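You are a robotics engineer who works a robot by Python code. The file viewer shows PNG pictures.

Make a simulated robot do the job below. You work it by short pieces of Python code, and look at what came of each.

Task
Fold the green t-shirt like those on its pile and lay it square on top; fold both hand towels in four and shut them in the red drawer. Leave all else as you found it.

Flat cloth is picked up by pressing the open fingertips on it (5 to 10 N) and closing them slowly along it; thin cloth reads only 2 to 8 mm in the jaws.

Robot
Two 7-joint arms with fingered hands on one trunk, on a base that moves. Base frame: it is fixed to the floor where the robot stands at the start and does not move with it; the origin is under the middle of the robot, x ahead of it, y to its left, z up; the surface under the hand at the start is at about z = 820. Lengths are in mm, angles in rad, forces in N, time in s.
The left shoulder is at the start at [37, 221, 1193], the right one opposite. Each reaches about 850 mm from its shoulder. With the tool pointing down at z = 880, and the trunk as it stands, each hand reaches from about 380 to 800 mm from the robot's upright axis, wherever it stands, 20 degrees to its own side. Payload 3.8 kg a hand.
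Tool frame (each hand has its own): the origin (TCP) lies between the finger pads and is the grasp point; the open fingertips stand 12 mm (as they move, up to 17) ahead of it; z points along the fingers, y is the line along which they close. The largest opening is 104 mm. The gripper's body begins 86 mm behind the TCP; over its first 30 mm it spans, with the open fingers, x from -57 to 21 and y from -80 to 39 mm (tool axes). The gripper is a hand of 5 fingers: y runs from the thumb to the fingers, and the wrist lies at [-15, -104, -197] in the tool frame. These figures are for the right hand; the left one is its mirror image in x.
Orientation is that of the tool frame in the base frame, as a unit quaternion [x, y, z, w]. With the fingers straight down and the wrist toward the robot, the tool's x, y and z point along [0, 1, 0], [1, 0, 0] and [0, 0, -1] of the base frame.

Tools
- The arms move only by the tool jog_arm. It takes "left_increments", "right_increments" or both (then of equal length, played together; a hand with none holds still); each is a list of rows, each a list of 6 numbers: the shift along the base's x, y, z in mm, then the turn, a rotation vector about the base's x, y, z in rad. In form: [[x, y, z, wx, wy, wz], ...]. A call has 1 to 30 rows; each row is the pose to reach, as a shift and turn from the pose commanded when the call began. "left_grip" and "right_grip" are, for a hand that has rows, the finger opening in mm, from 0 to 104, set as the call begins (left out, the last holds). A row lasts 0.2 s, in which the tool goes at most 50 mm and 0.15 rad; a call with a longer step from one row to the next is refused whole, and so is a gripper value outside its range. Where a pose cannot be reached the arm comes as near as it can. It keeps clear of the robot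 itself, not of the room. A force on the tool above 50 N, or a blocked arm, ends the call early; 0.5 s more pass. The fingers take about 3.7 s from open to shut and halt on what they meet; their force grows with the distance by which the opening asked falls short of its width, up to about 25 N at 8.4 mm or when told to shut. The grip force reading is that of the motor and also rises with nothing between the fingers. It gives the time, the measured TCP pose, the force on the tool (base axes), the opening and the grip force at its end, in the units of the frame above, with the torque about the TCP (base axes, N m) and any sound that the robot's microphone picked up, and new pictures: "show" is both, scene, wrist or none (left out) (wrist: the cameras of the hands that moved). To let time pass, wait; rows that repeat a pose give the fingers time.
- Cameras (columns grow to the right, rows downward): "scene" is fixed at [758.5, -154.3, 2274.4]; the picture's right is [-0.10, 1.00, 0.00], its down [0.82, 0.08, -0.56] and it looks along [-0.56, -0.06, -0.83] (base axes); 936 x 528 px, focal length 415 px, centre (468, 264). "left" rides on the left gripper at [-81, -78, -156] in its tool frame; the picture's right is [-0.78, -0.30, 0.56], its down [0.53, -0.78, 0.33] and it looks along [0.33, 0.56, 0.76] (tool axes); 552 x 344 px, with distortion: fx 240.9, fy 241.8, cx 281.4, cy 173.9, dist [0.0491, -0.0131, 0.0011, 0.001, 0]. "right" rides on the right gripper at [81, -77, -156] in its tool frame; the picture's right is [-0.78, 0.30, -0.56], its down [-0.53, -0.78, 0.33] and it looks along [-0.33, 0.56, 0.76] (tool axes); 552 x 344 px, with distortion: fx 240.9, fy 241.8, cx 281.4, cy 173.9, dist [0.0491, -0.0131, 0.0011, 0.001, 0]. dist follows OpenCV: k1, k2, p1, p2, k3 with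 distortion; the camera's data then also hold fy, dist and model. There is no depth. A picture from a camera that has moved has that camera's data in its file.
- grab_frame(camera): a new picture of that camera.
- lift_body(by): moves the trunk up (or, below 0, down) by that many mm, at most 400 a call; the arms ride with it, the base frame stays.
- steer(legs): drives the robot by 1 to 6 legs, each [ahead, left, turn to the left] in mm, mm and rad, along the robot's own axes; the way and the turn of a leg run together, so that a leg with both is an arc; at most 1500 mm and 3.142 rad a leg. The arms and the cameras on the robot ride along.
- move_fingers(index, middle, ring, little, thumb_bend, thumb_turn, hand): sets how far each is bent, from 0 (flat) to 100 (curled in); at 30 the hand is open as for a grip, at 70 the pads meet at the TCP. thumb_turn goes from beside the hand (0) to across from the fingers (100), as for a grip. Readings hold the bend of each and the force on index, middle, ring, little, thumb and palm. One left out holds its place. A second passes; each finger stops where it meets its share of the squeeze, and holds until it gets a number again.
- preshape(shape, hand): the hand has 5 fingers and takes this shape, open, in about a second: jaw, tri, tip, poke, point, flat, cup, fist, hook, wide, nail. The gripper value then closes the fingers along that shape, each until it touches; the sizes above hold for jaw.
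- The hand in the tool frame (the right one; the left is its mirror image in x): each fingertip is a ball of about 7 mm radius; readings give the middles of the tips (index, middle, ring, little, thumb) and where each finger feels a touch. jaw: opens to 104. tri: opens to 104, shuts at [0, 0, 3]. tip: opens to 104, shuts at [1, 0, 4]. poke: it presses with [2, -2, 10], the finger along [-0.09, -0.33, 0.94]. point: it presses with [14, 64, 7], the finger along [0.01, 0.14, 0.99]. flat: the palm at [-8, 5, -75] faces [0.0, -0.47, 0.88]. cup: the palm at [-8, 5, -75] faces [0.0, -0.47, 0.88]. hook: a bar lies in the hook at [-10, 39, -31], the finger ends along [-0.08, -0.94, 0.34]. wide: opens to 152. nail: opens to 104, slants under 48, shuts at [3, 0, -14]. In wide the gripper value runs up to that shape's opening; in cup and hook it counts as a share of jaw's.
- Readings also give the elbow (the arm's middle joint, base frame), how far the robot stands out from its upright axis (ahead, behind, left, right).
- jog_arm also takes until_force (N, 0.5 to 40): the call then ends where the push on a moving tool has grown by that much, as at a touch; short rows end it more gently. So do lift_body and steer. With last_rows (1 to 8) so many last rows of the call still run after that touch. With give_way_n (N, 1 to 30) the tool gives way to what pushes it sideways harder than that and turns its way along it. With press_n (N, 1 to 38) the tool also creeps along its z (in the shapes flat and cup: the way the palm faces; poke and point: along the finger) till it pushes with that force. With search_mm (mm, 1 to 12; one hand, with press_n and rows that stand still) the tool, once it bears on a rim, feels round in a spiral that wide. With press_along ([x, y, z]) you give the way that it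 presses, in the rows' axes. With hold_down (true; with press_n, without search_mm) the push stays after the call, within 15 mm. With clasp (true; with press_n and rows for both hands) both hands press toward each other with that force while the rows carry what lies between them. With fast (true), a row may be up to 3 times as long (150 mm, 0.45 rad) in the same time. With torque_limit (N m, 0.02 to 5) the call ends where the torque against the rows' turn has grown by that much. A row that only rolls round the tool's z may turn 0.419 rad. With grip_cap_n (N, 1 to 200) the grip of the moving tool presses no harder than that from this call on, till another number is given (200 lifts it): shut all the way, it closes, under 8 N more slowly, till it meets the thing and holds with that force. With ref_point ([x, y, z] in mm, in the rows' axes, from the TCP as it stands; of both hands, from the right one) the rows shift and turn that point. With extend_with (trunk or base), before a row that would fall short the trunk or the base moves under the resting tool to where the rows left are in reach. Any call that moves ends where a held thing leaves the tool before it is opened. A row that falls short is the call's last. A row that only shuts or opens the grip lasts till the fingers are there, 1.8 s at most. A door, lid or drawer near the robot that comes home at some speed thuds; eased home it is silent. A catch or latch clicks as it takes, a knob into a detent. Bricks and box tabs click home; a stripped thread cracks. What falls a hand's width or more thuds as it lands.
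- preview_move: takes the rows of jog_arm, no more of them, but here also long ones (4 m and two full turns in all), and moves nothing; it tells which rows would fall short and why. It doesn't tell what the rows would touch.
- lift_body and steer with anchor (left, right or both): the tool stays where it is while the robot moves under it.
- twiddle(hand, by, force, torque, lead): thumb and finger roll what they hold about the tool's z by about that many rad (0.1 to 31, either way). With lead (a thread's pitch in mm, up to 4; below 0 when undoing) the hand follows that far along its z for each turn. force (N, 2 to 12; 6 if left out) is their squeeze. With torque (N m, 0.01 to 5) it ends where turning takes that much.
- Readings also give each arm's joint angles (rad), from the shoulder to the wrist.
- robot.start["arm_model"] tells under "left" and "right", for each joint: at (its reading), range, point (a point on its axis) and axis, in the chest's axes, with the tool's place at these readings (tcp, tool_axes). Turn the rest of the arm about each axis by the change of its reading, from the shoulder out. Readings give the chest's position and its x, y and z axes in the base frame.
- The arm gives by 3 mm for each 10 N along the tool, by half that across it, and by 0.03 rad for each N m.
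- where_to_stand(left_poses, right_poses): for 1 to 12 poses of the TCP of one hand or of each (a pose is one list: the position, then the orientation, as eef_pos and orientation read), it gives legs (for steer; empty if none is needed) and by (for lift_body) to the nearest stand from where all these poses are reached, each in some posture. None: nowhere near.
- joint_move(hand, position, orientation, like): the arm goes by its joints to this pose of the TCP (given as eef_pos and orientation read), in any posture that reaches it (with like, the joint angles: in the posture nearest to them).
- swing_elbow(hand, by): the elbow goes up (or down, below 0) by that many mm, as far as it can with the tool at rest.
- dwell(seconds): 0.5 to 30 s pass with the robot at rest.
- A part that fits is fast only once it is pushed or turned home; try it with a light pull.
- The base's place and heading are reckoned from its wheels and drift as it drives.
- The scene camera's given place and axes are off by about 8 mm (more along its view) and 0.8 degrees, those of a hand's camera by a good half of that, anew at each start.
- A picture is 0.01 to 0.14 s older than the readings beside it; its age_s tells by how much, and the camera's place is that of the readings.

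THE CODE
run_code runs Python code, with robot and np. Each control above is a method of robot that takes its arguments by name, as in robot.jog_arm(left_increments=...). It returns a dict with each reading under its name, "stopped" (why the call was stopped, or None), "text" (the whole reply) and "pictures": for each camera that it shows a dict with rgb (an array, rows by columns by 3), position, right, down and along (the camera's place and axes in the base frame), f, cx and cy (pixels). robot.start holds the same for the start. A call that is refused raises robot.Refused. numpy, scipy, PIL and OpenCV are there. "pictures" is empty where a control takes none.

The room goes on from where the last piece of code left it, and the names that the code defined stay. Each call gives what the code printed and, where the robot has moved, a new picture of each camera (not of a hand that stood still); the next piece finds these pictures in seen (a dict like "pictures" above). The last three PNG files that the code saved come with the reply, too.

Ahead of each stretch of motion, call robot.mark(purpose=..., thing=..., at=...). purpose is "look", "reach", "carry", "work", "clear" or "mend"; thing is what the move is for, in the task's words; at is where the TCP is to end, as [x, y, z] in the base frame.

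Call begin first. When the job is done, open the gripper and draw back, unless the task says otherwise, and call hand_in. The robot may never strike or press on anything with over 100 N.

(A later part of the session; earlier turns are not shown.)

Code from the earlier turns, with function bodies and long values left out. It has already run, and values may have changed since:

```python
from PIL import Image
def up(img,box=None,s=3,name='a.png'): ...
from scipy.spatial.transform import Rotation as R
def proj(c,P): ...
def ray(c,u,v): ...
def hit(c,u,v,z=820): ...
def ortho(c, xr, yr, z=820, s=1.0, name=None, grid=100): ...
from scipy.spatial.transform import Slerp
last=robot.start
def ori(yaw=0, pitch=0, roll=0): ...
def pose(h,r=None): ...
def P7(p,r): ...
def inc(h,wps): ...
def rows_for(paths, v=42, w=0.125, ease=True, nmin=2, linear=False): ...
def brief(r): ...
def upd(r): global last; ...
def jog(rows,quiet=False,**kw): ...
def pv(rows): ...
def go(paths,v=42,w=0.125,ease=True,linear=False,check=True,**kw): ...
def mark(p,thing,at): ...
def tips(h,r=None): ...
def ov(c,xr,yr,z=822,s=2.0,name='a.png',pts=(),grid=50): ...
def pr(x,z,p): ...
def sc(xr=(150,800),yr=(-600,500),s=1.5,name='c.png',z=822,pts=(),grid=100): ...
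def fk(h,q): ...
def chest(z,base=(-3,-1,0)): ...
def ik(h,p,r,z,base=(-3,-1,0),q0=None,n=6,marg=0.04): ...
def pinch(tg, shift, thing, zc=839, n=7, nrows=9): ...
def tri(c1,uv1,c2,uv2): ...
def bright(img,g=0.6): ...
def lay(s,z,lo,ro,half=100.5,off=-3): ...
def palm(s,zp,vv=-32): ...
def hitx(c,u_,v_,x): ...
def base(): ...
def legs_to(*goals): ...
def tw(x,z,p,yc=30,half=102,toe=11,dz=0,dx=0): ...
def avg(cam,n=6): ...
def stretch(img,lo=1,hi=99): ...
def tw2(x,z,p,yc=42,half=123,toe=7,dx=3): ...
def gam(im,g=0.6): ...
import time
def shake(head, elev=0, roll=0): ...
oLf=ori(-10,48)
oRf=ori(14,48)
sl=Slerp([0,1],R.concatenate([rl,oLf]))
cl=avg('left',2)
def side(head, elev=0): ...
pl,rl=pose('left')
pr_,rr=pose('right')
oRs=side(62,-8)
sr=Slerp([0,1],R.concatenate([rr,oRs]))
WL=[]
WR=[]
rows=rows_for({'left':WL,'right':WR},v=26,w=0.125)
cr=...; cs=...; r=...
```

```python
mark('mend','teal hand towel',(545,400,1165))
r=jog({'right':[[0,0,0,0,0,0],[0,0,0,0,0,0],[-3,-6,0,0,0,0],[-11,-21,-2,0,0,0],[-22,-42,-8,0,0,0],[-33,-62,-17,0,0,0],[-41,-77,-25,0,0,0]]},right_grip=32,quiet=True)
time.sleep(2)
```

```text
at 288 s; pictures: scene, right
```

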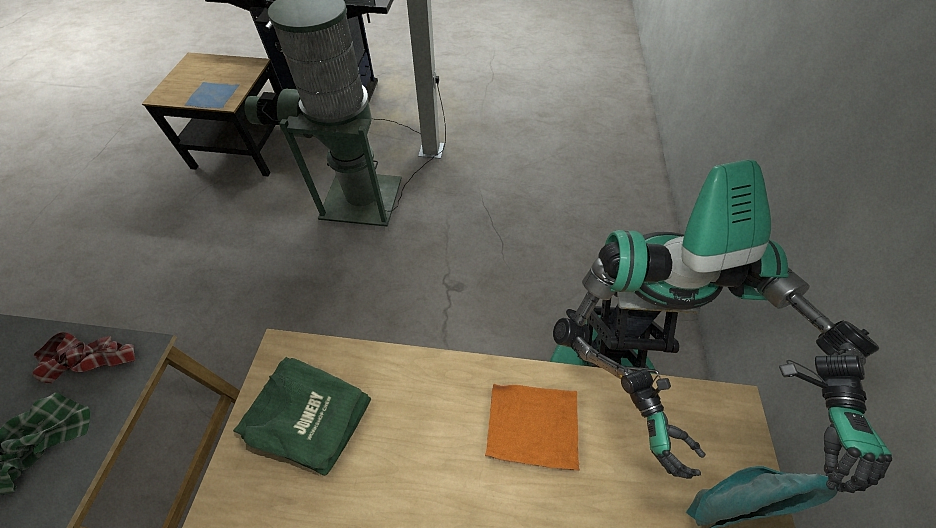

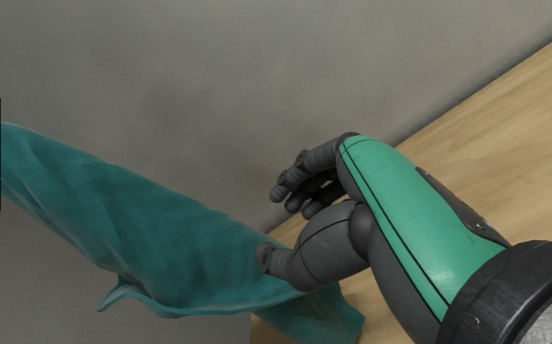

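```python
time.sleep(2)
cr=avg('right',3); cs=avg('scene',4); cl=avg('left',2)
up(gam(cr['rgb']),None,2.7,'a.png'); up(gam(cs['rgb'],0.7),(660,420,860,528),7,'b.png'); up(gam(cl['rgb']),(250,180,552,344),4,'c.png')
```

```text
at 290 s; pictures: a.png, b.png, c.png
```

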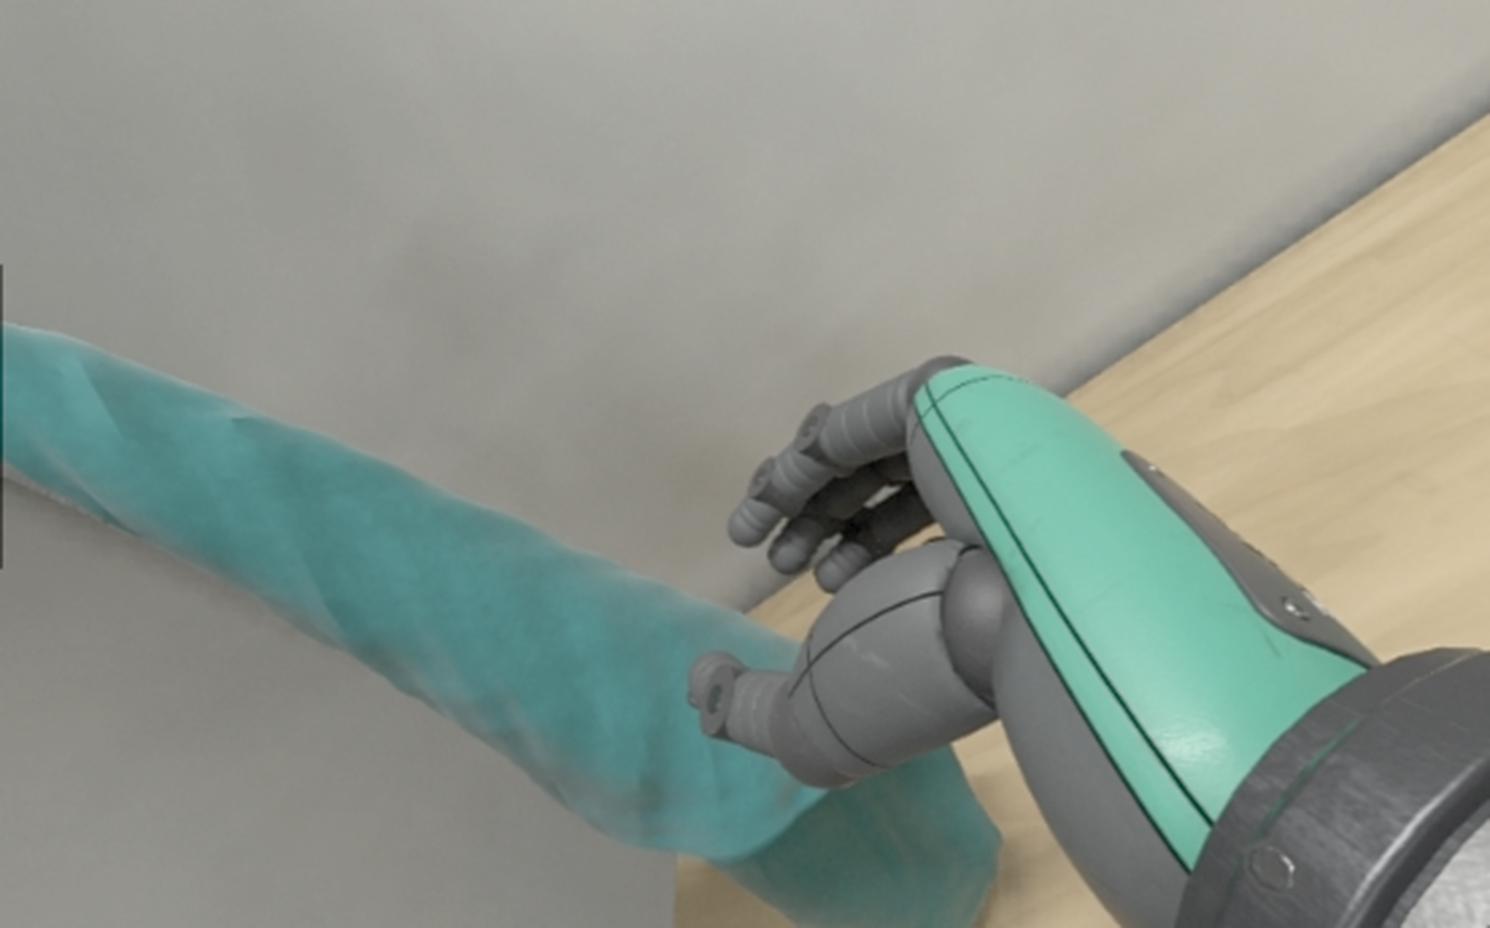

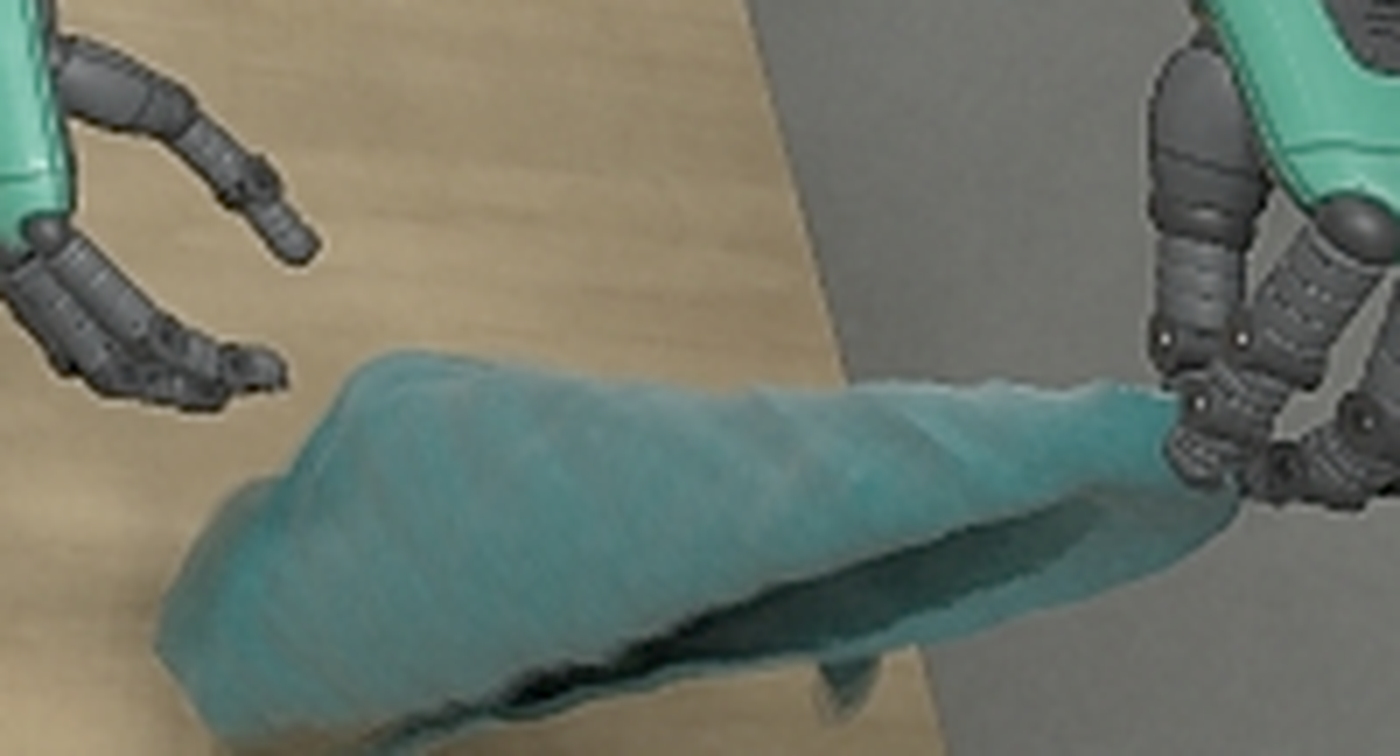

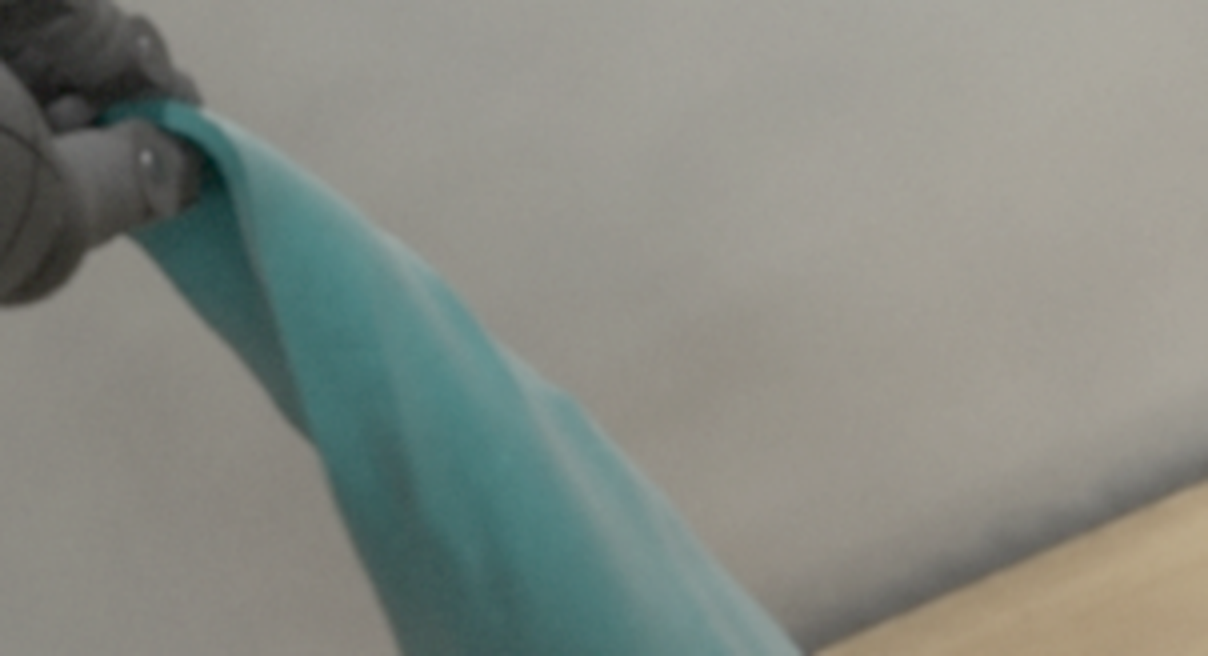

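```python
ims=[];ims2=[]
for i in range(4):
    cs=avg('scene',1); cr=avg('right',1); ims.append(gam(cs['rgb'],0.7)[440:528,670:850]); ims2.append(gam(cr['rgb'])[110:344,0:380]); time.sleep(0.45)
up(np.vstack([np.hstack(ims[:2]),np.hstack(ims[2:])]),None,4.4,'b.png')
up(np.vstack([np.hstack(ims2[:2]),np.hstack(ims2[2:])]),None,2,'a.png')
print([hit(cs,780.7+5,522+2.5,z).round() for z in (1120,1140,1160)])
```

```text
[array([ 647.,  588., 1120.]), array([ 649.,  575., 1140.]), array([ 651.,  562., 1160.])]
at 294 s; pictures: b.png, a.png
```

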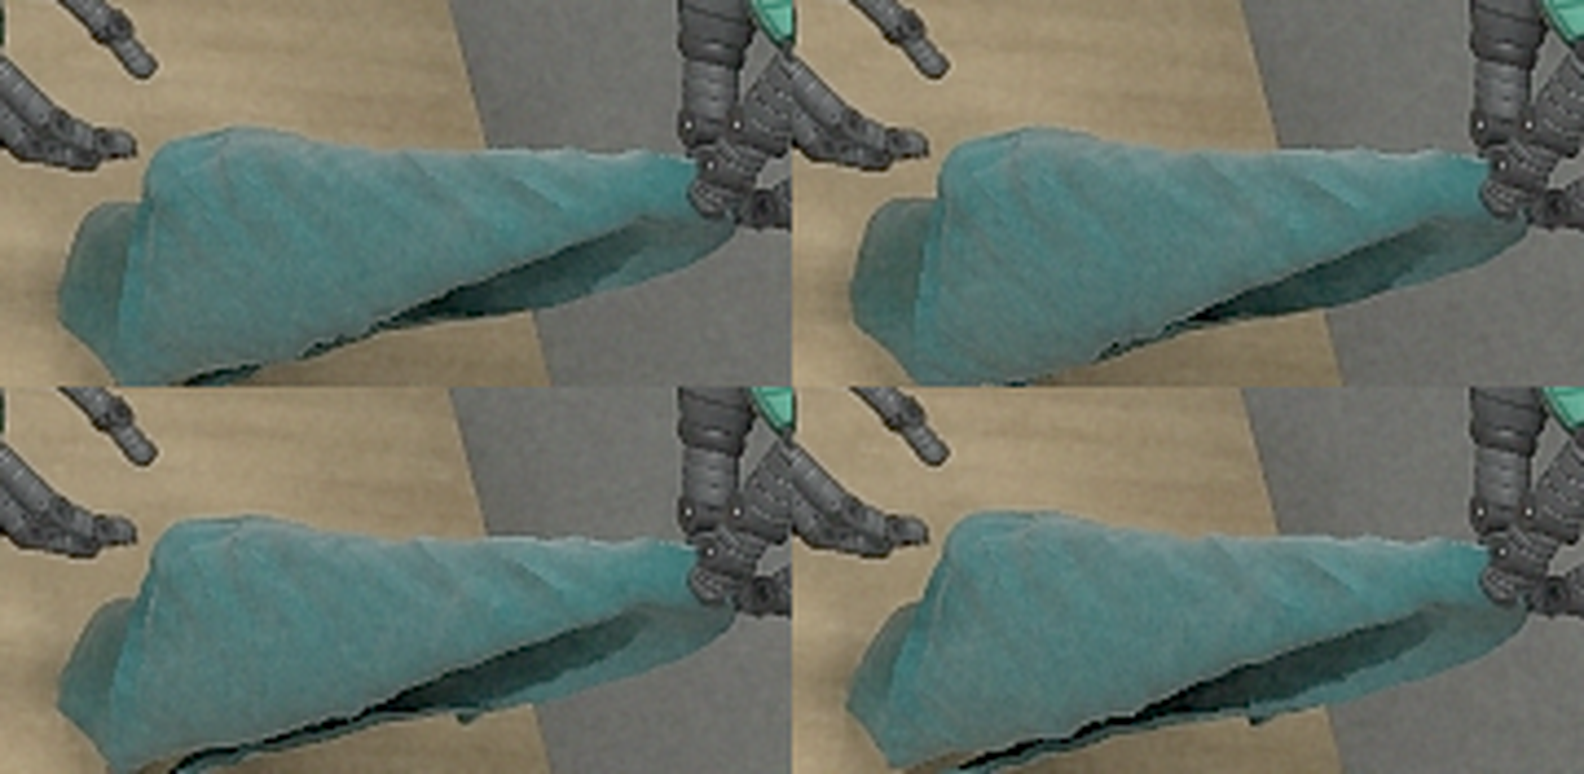

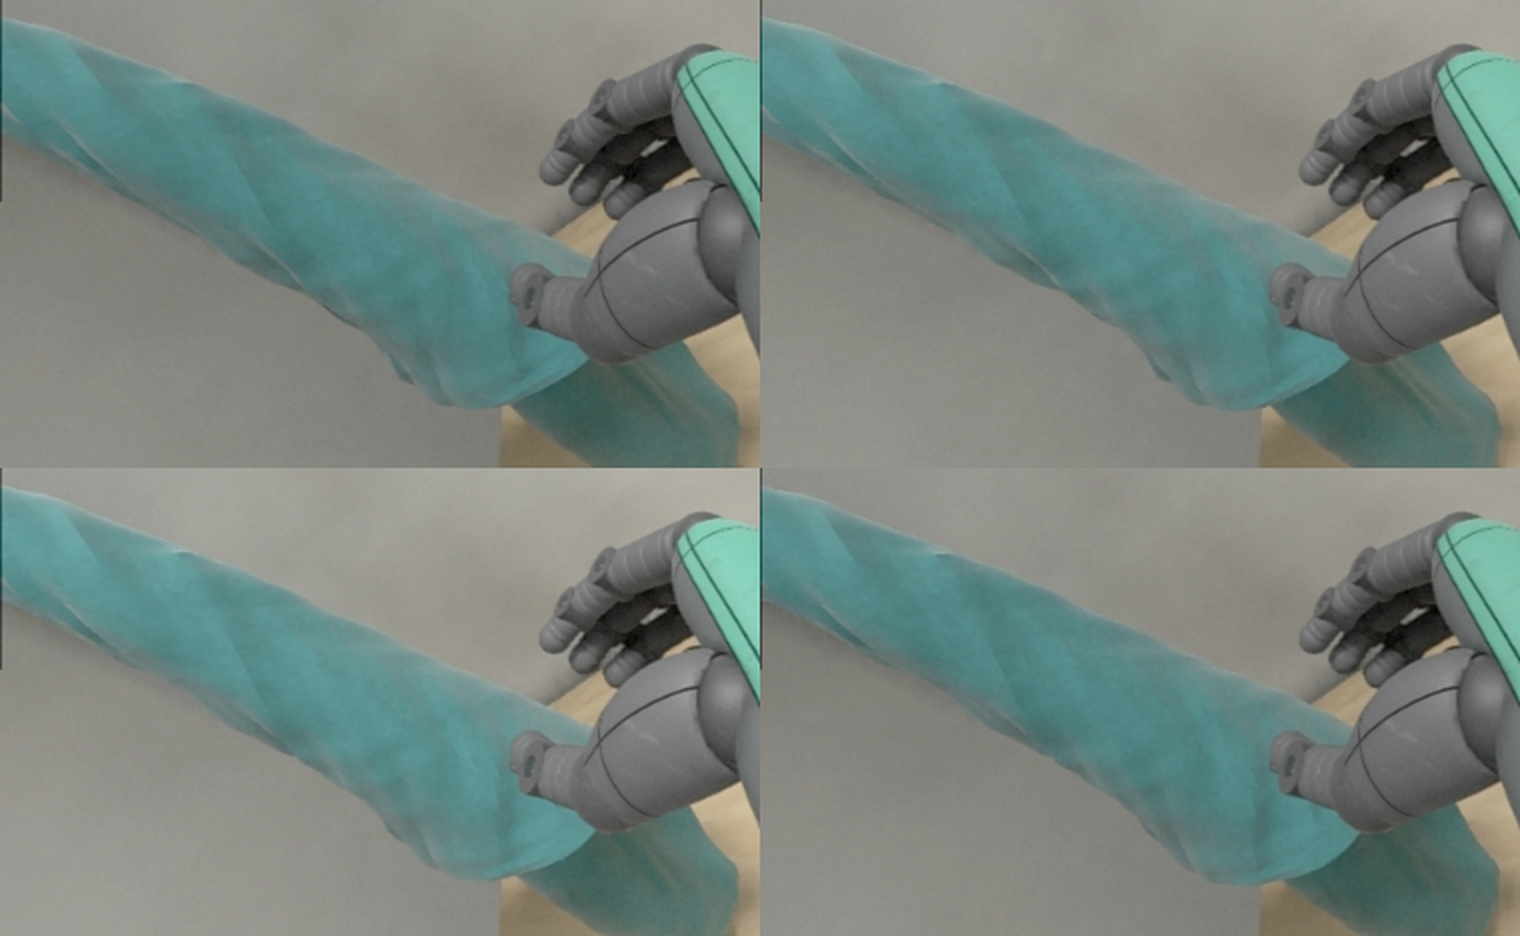

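```python
mark('mend','teal hand towel',(490,400,1030))
r=go({'left':[((520,545,1480),ori(-25,48))],'right':[((490,395,1030),side(68,-10))]},v=16,w=0.1)
time.sleep(2)
```

```text
t=297.0 stopped=None base=[-60.0, 473.0, 0.03] chest=[-64.4, 474.5, 1200.2]
 left: p=[519.7, 545.2, 1480.1] q=[0.77, 0.492, 0.218, 0.342] F=[-0.2, -3.4, -2.6] w=0.0 gf=24.8 ff=[0.1, 0.1, 0.0, 0.0, 0.1, 0.0] j=[1.92, 0.513, -0.84, 1.485, 1.014, -1.127, 0.492] el=[216.0, 828.1, 1282.9]
 right: p=[490.1, 395.4, 1029.8] q=[0.636, 0.428, 0.533, -0.358] F=[0.1, -1.1, 0.4] w=33.3 gf=0.0 ff=[0.0, 0.1, 0.0, 0.0, 0.0, 0.1] j=[0.19, 0.55, -0.255, 2.073, 0.614, -0.527, 1.454] el=[39.9, 109.9, 948.0]
 >> left joints allow a turn about the tool's z of: [1.396, -1.92]
 >> right joints allow a turn about the tool's z of: [2.269, -5.934]
at 297 s; pictures: scene, right, left
```

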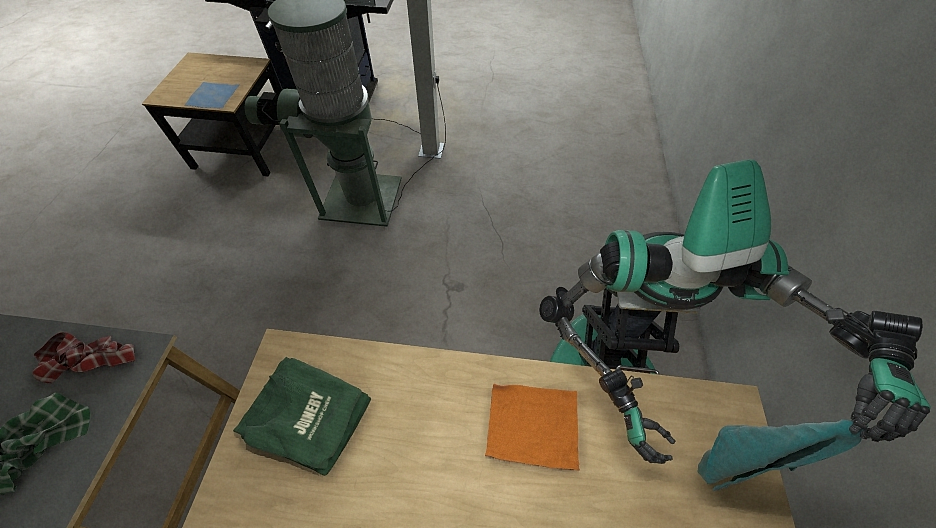

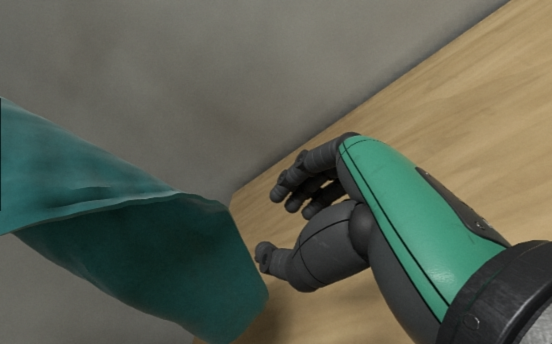

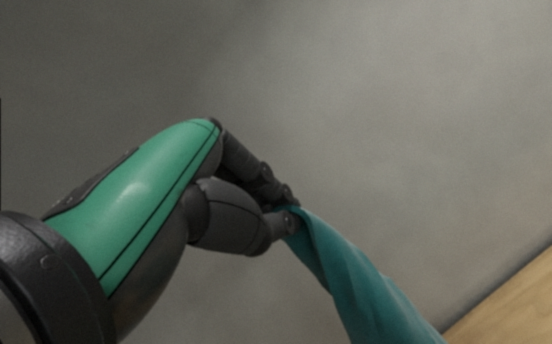

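```python
time.sleep(2)
cr=avg('right',3); cs=avg('scene',4)
up(gam(cr['rgb']),None,2.7,'a.png'); up(gam(cs['rgb'],0.7),(640,400,880,528),6,'b.png')
```

```text
at 300 s; pictures: a.png, b.png
```

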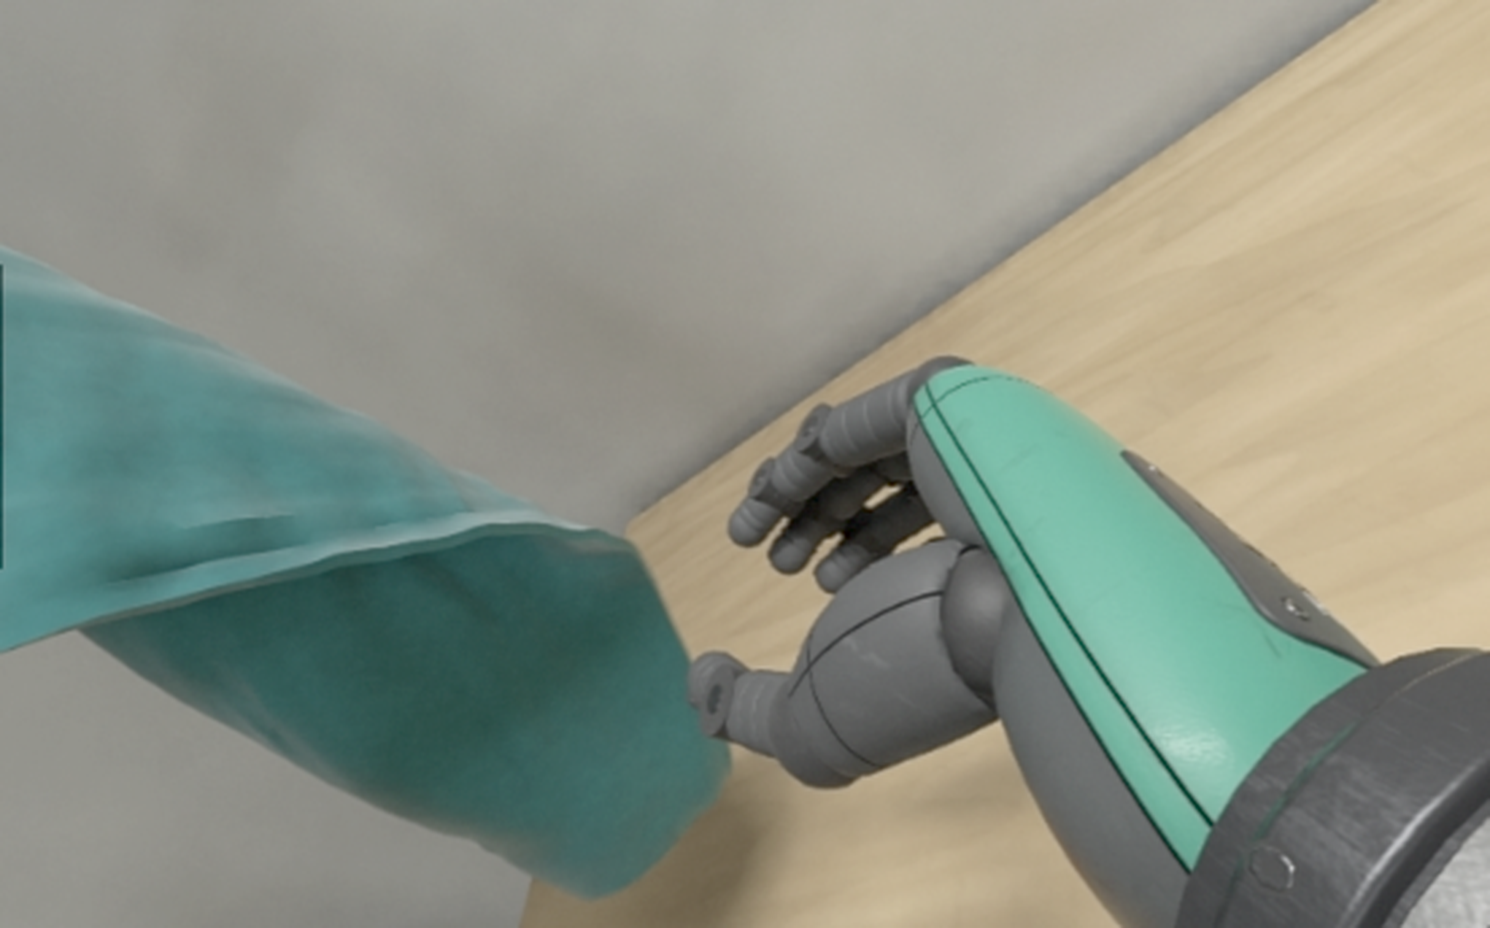

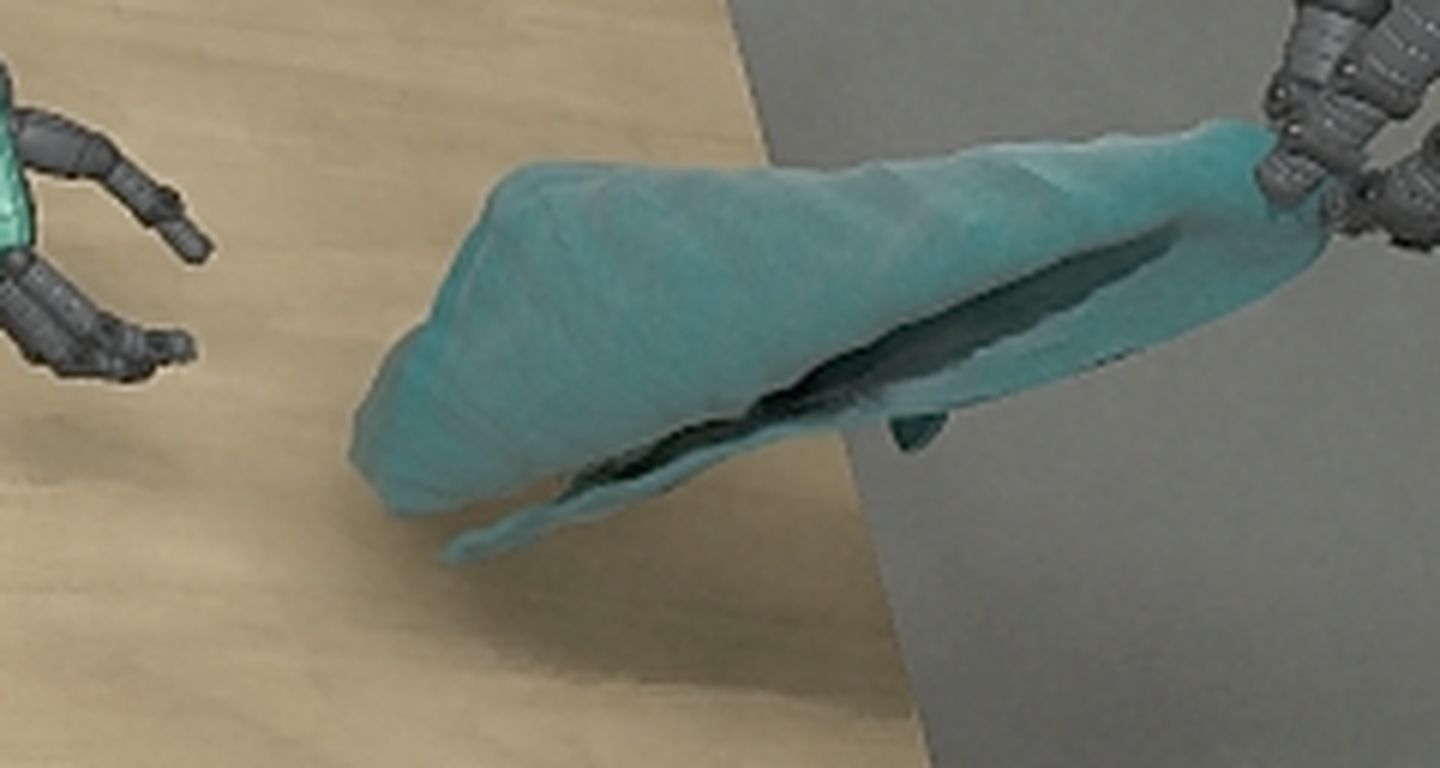

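```python
cr=avg('right',2); cs=avg('scene',3)
t=tips('right'); print(t.round(1)); print('thumb',proj(cs,t[4]),'index',proj(cs,t[0]),'cam',proj(cr,t[4]),proj(cr,t[0]))
up(gam(cs['rgb'],0.7),(650,425,780,505),11,'b.png'); up(gam(cr['rgb']),(120,150,330,344),6,'a.png')
```

```text
[[ 513.3  391.1 1035. ]
 [ 512.9  388.7 1018.7]
 [ 509.7  381.8 1003. ]
 [ 506.1  367.9  989.9]
 [ 469.   407.8 1028.7]]
thumb [677.63379505 443.74309386] index [675.29185453 459.89471499] cam [269.46400694 251.12365965] [281.77963947 193.46254091]
at 302 s; pictures: b.png, a.png
```

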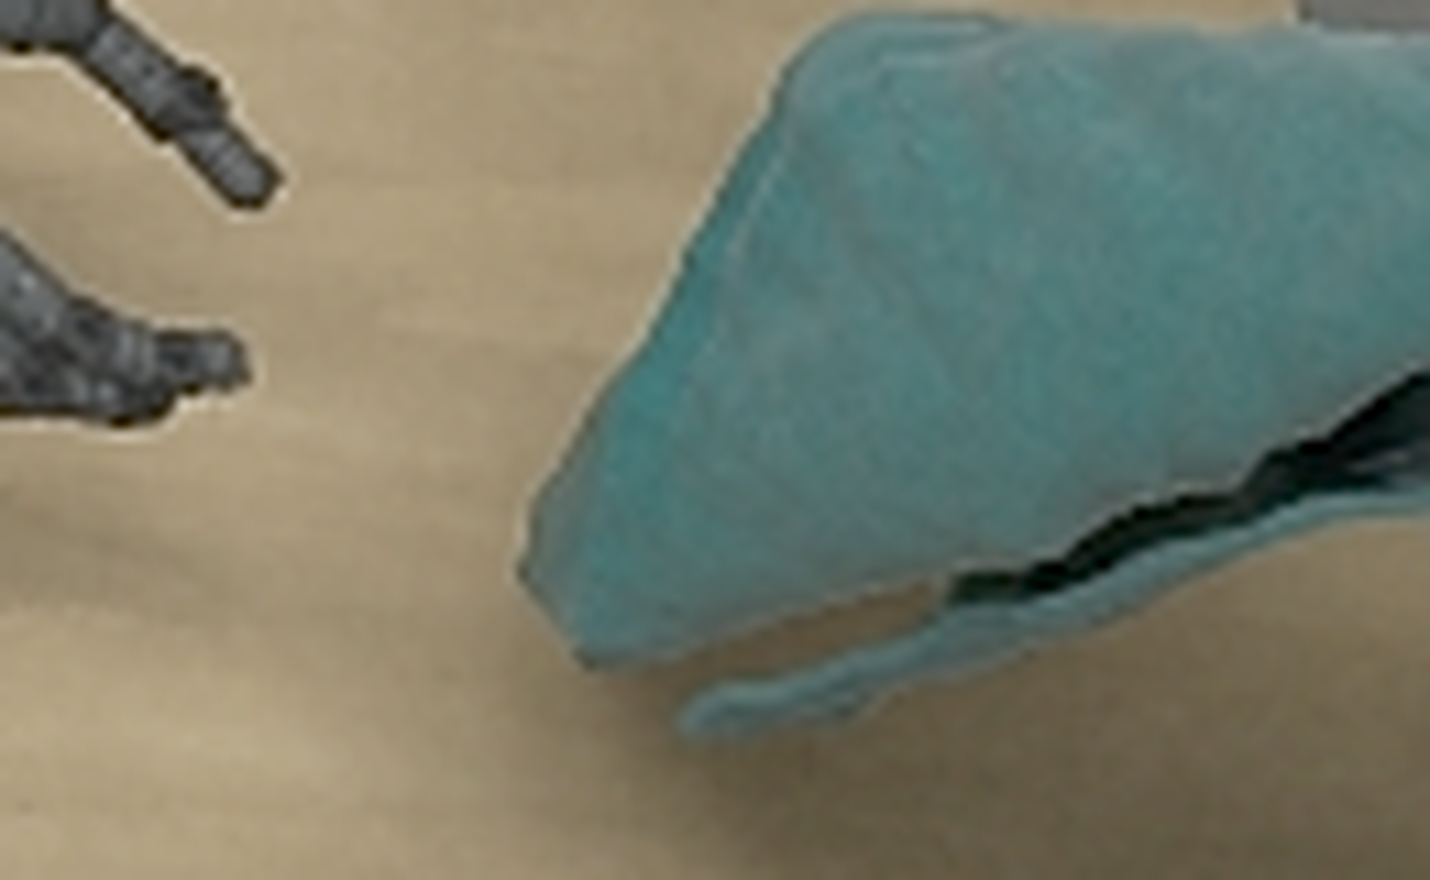

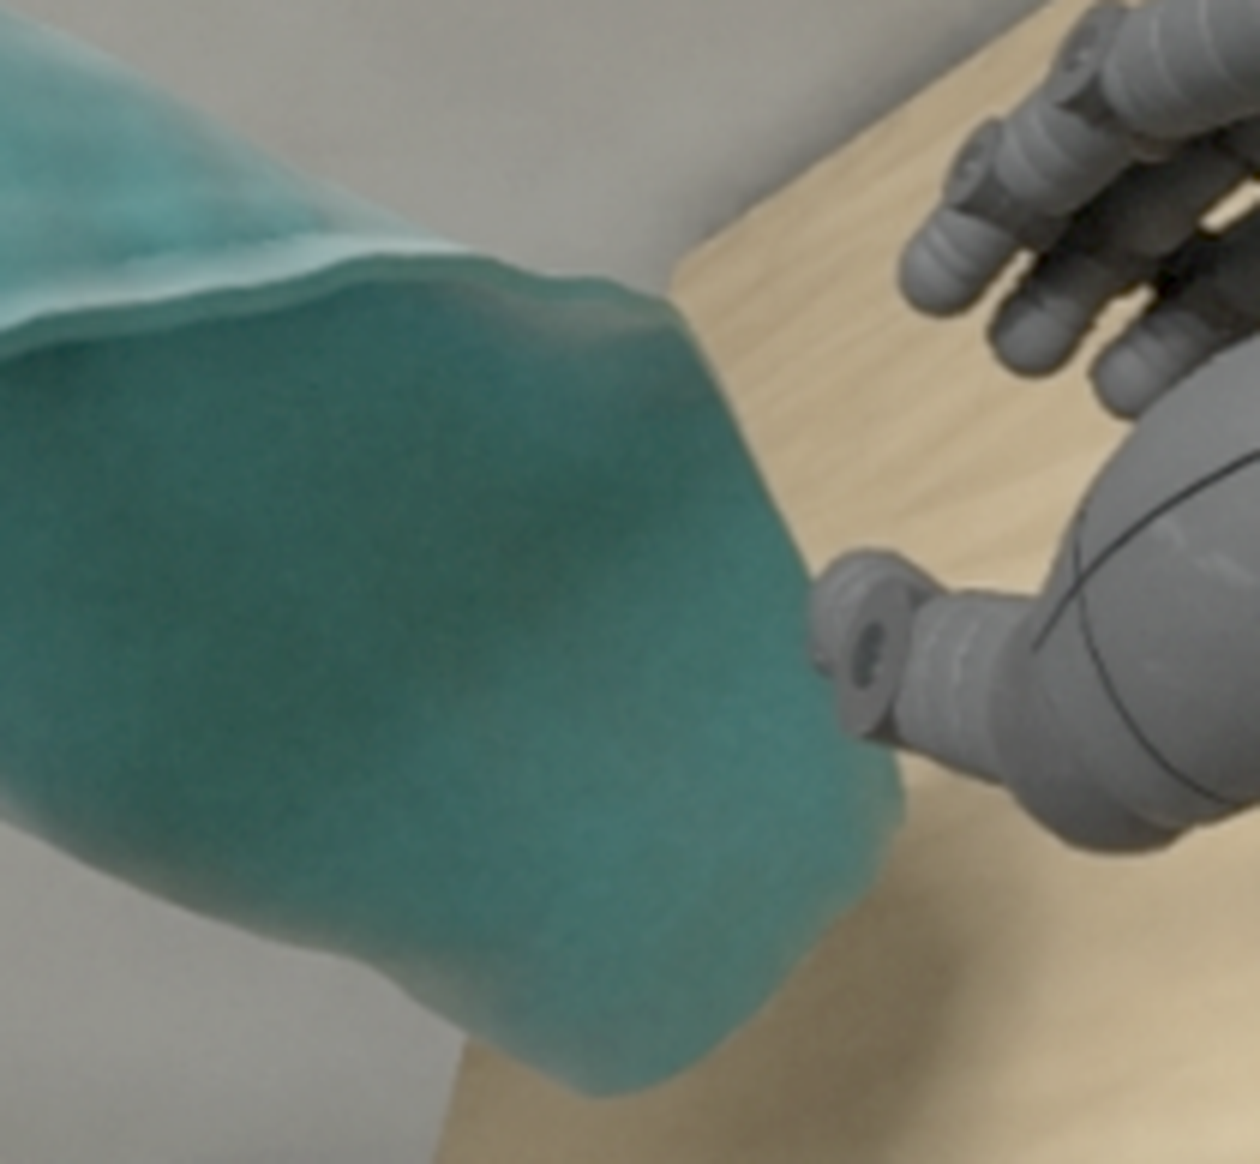

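```python
dS=np.array([4.9,2.5]); dR=np.array([5.8,-0.4]); G=np.array(last['left_eef_pos'])
for a,b in [((697.3,477),(270.8,285.8)),((703.6,485.5),(232.5,200)),((712,490.5),(232.5,200))]:
    p,e=tri(cs,np.array(a)+dS,cr,np.array(b)+dR); print(a,b,p,e,np.linalg.norm(p-G).round())
for uv in [(712,490.5),(718,489),(727,489),(738,481),(755,475),(770,471)]:
    print(uv,[(hit(cs,*(np.array(uv)+dS),z).round(), np.linalg.norm(hit(cs,*(np.array(uv)+dS),z)-G).round()) for z in (990,1010,1030,1100)])
print(hit(cs,*(np.array((792,473))+dS),1230))
```

```text
(697.3, 477) (270.8, 285.8) [532. 523. 897.] 2.3 584.0
(703.6, 485.5) (232.5, 200) [ 572.  474. 1021.] 1.5 468.0
(712, 490.5) (232.5, 200) [ 583.  491. 1015.] 9.7 473.0
(712, 490.5) [(array([578., 509., 990.]), np.float64(495.0)), (array([ 580.,  498., 1010.]), np.float64(476.0)), (array([ 583.,  488., 1030.]), np.float64(458.0)), (array([ 593.,  452., 1100.]), np.float64(398.0))]
(718, 489) [(array([572., 526., 990.]), np.float64(493.0)), (array([ 575.,  515., 1010.]), np.float64(474.0)), (array([ 578.,  505., 1030.]), np.float64(456.0)), (array([ 588.,  468., 1100.]), np.float64(394.0))]
(727, 489) [(array([570., 550., 990.]), np.float64(493.0)), (array([ 573.,  539., 1010.]), np.float64(473.0)), (array([ 576.,  528., 1030.]), np.float64(454.0)), (array([ 586.,  490., 1100.]), np.float64(390.0))]
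(738, 481) [(array([547., 585., 990.]), np.float64(492.0)), (array([ 550.,  574., 1010.]), np.float64(472.0)), (array([ 554.,  562., 1030.]), np.float64(452.0)), (array([ 565.,  522., 1100.]), np.float64(383.0))]
(755, 475) [(array([527., 636., 990.]), np.float64(499.0)), (array([ 531.,  624., 1010.]), np.float64(477.0)), (array([ 534.,  612., 1030.]), np.float64(455.0)), (array([ 547.,  569., 1100.]), np.float64(382.0))]
(770, 471) [(array([513., 681., 990.]), np.float64(509.0)), (array([ 516.,  668., 1010.]), np.float64(486.0)), (array([ 520.,  655., 1030.]), np.float64(463.0)), (array([ 534.,  609., 1100.]), np.float64(386.0))]
[ 557.84860158  572.94823435 1230.        ]
at 302 s; pictures: none, as the robot has not moved
```

```python
mark('reach','teal hand towel',(552,500,1005))
r=go({'left':[((520,545,1480),ori(-58,48))],'right':[((530,405,1008),side(87,-8))]},v=14,w=0.07,right_grip=26)
time.sleep(2)
```

```text
t=304.6 stopped=None base=[-60.0, 473.0, 0.03] chest=[-64.0, 474.4, 1199.1]
 left: p=[519.9, 544.4, 1480.6] q=[0.878, 0.251, 0.111, 0.392] F=[-0.1, -3.9, -3.8] w=0.0 gf=25.1 ff=[0.0, 0.0, 0.1, 0.0, 0.0, 0.0] j=[1.852, 0.4, -0.609, 1.066, 1.693, -1.147, -0.321] el=[232.0, 803.0, 1272.0]
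 right: p=[530.5, 404.9, 1008.8] q=[0.547, 0.52, 0.474, -0.453] F=[0.1, -1.1, 0.2] w=27.8 gf=0.1 ff=[0.0, 0.0, 0.1, 0.0, 0.0, 0.0] j=[0.576, 0.724, -0.572, 1.628, 1.885, -0.442, 0.45] el=[117.0, 77.1, 1005.0]
 >> left joints allow a turn about the tool's z of: [0.524, -2.094]
 >> right joints allow a turn about the tool's z of: [2.443, -1.571]
at 305 s; pictures: scene, right, left
```

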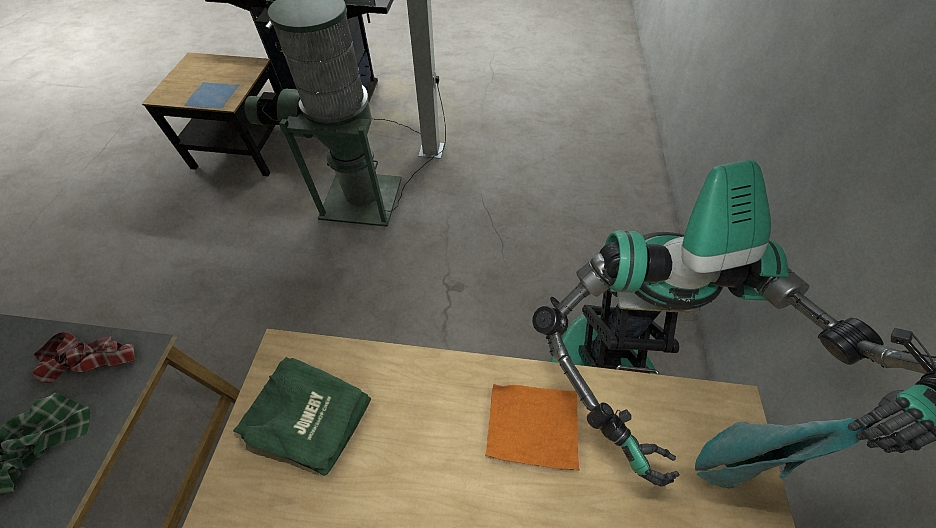

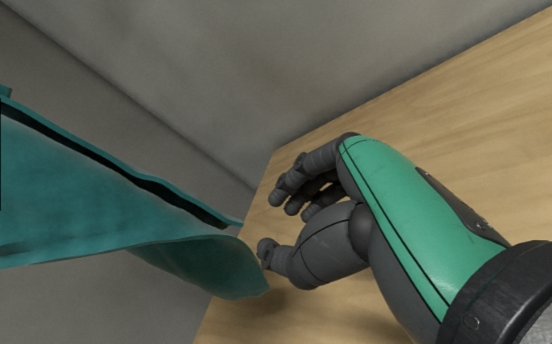

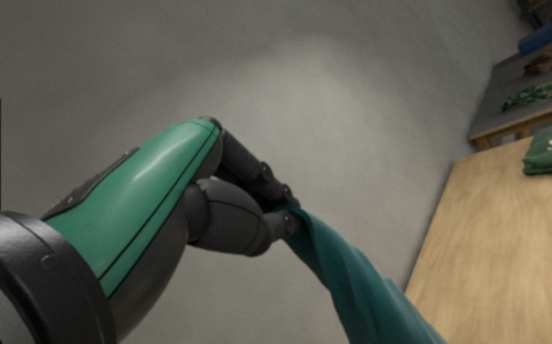

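```python
time.sleep(2)
```

```text
at 305 s; pictures: none, as the robot has not moved
```

```python
cr=avg('right',2); cs=avg('scene',3)
t=tips('right'); print(t.round(1)); print('thumb',proj(cs,t[4]),'index',proj(cs,t[0]),'cam',proj(cr,t[4]),proj(cr,t[0]))
up(gam(cs['rgb'],0.7),(650,425,780,505),11,'b.png'); up(gam(cr['rgb']),(70,130,330,344),5,'a.png')
```

```text
[[ 549.3  408.6 1013.3]
 [ 551.2  407.   997.7]
 [ 550.6  400.4  982.2]
 [ 552.4  385.3  967.7]
 [ 510.3  408.8 1008.3]]
thumb [677.640045   461.00106861] index [680.9153268  476.28610713] cam [270.03056879 244.74394038] [279.62980228 197.42940676]
at 305 s; pictures: b.png, a.png
```

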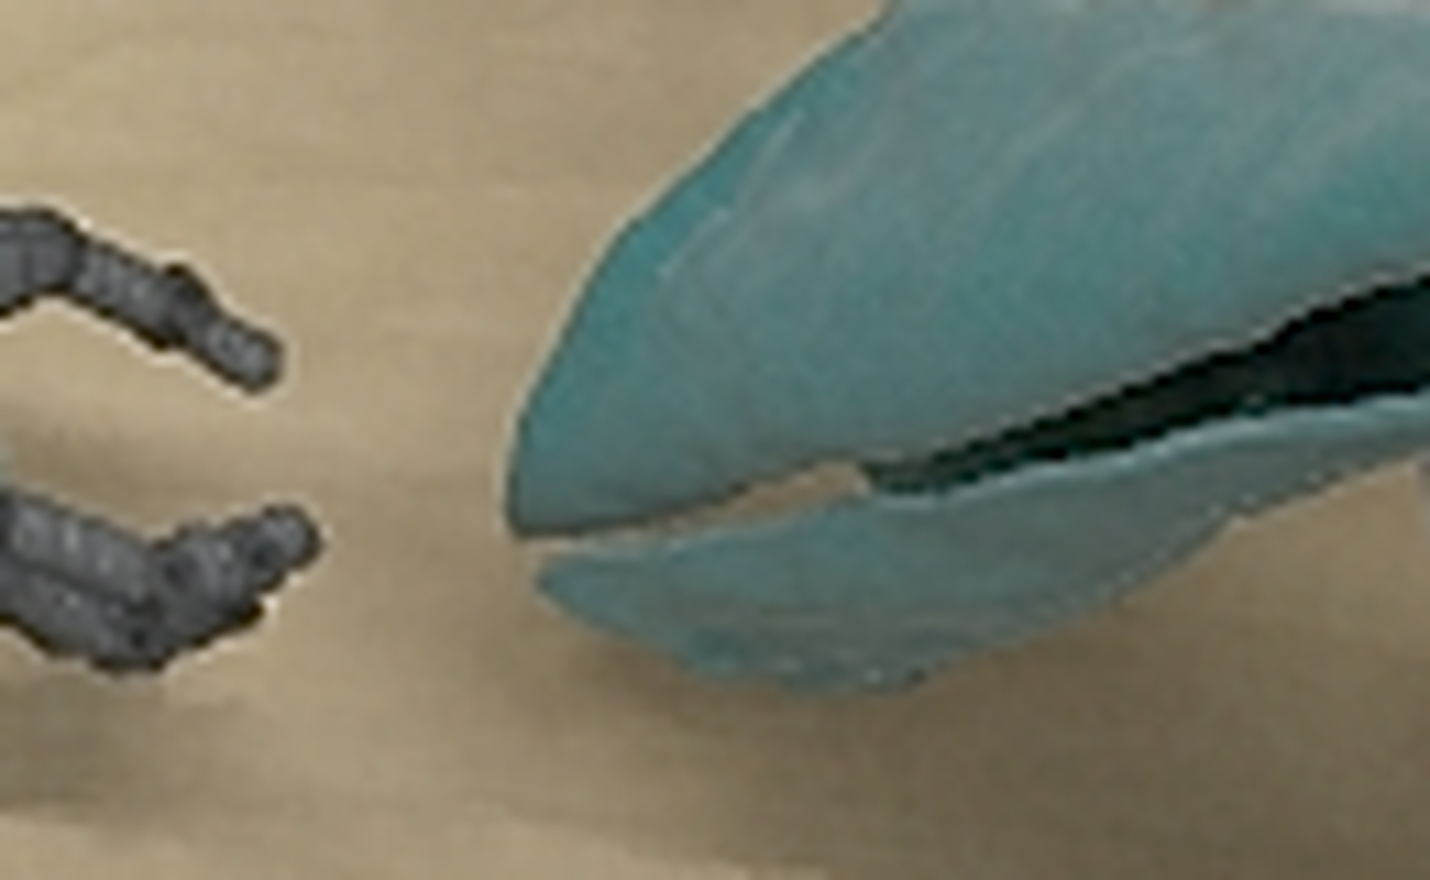

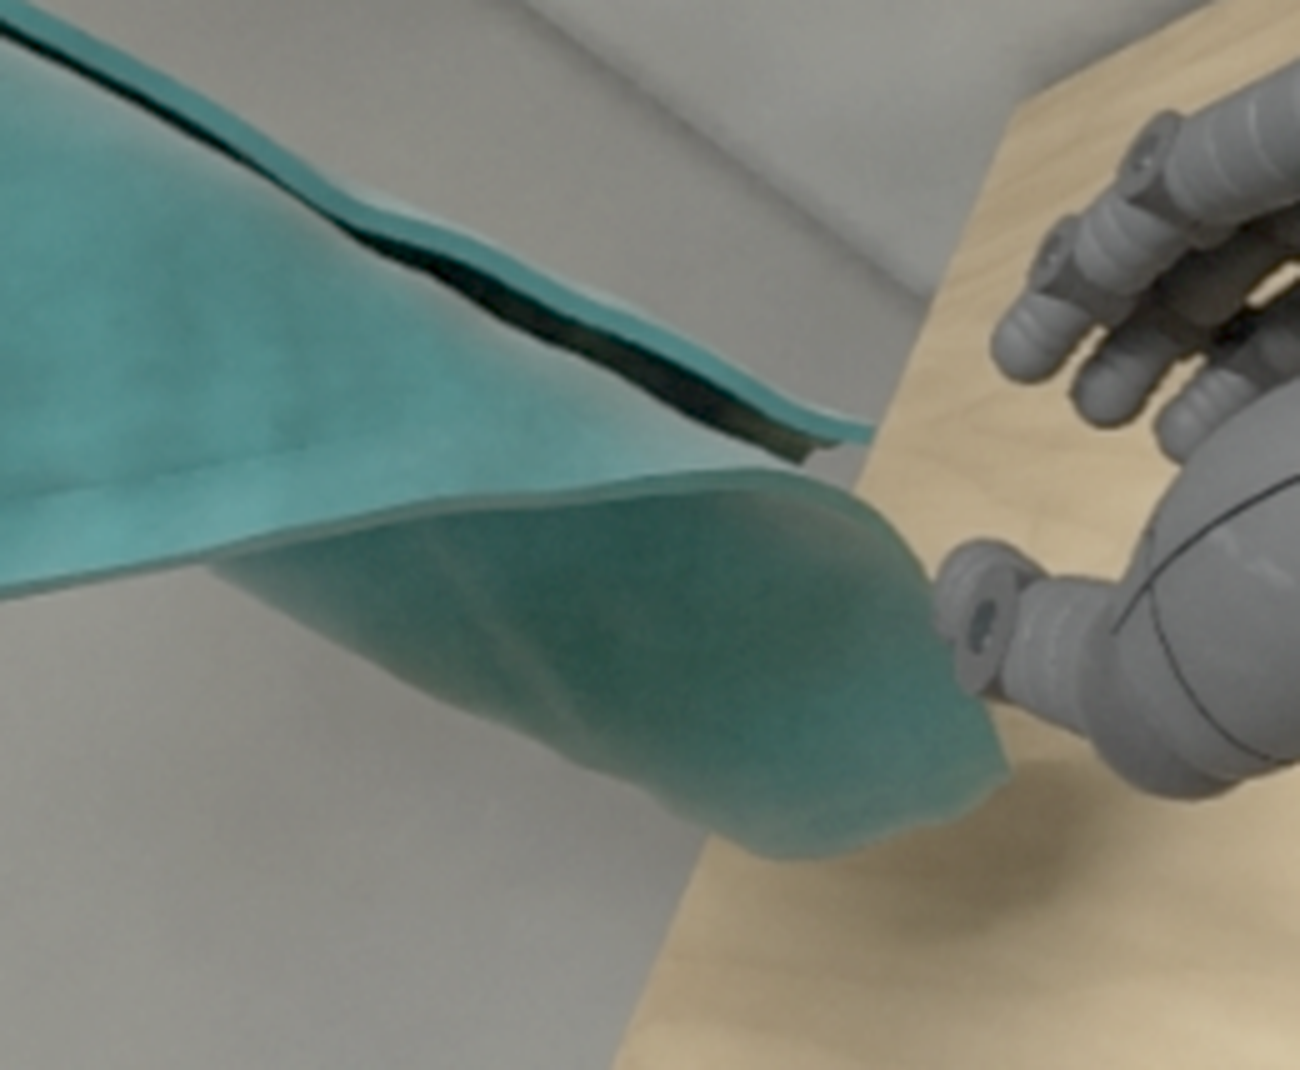

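```python
print('C',tri(cs,np.array((698.6,477.7))+dS,cr,np.array((245,217))+dR))
def along_curve(curve,uvs):
    curve=np.array(curve); uu=np.linspace(curve[0,0],curve[-1,0],150); vv=np.interp(uu,curve[:,0],curve[:,1])
    for uv in uvs:
        res=[tri(cs,np.array([u,v])+dS,cr,np.array(uv)+dR) for u,v in zip(uu,vv)]; i=np.argmin([a[1] for a in res]); print(uv,uu[i].round(1),res[i])
along_curve([(698.6,477.7),(703,475),(718,473),(728,470.5),(740,468.5),(765,462)],[(245,217),(235,215),(226,211),(202,196),(165,180)])
print('front layer')
along_curve([(696,473.3),(705,472.8),(714,470),(727,466.5),(745,460),(765,454)],[(246,232),(232,225),(215,218),(190,204)])
print('hem', tri(cs,np.array((715,487))+dS,cr,np.array((232,222))+dR))
```

```text
C (array([552., 474., 997.]), 4.1)
(245, 217) 698.6 (array([552., 474., 997.]), 4.1)
(235, 215) 699.9 (array([ 550.,  474., 1008.]), 0.4)
(226, 211) 701.7 (array([ 548.,  475., 1018.]), 0.1)
(202, 196) 707.1 (array([ 548.,  475., 1047.]), 0.2)
(165, 180) 718.2 (array([ 548.,  487., 1080.]), 0.0)
front layer
(246, 232) 696.0 (array([540., 474., 989.]), 2.3)
(232, 225) 699.2 (array([ 540.,  476., 1005.]), 0.2)
(215, 218) 705.3 (array([ 540.,  484., 1022.]), 0.0)
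(190, 204) 710.8 (array([ 540.,  485., 1050.]), 0.1)
hem (array([566., 524., 982.]), 2.6)
at 305 s; pictures: none, as the robot has not moved
```

```python
mark('reach','teal hand towel',(570,495,1015))
oC=side(92,0)
r=go({'right':[((563,435,990),side(91,-3)),((568.5,466,990),oC),((570,484,1000),oC),((571,495,1015),oC)]},v=11,w=0.06,right_grip=40,quiet=True)
print(tips('right').round(1),last['right_width'])
cr=avg('right',1); cs=avg('scene',2)
up(gam(cs['rgb'],0.7),(660,435,790,515),11,'b.png'); up(gam(cr['rgb']),(100,110,360,324),5,'a.png')
```

```text
[[ 597.9  499.9 1019.6]
 [ 596.9  500.8 1002.5]
 [ 597.3  496.9  987.8]
 [ 600.2  484.2  971.5]
 [ 542.1  497.2 1014.3]] 40.7
at 308 s; pictures: scene, right, b.png, a.png
```

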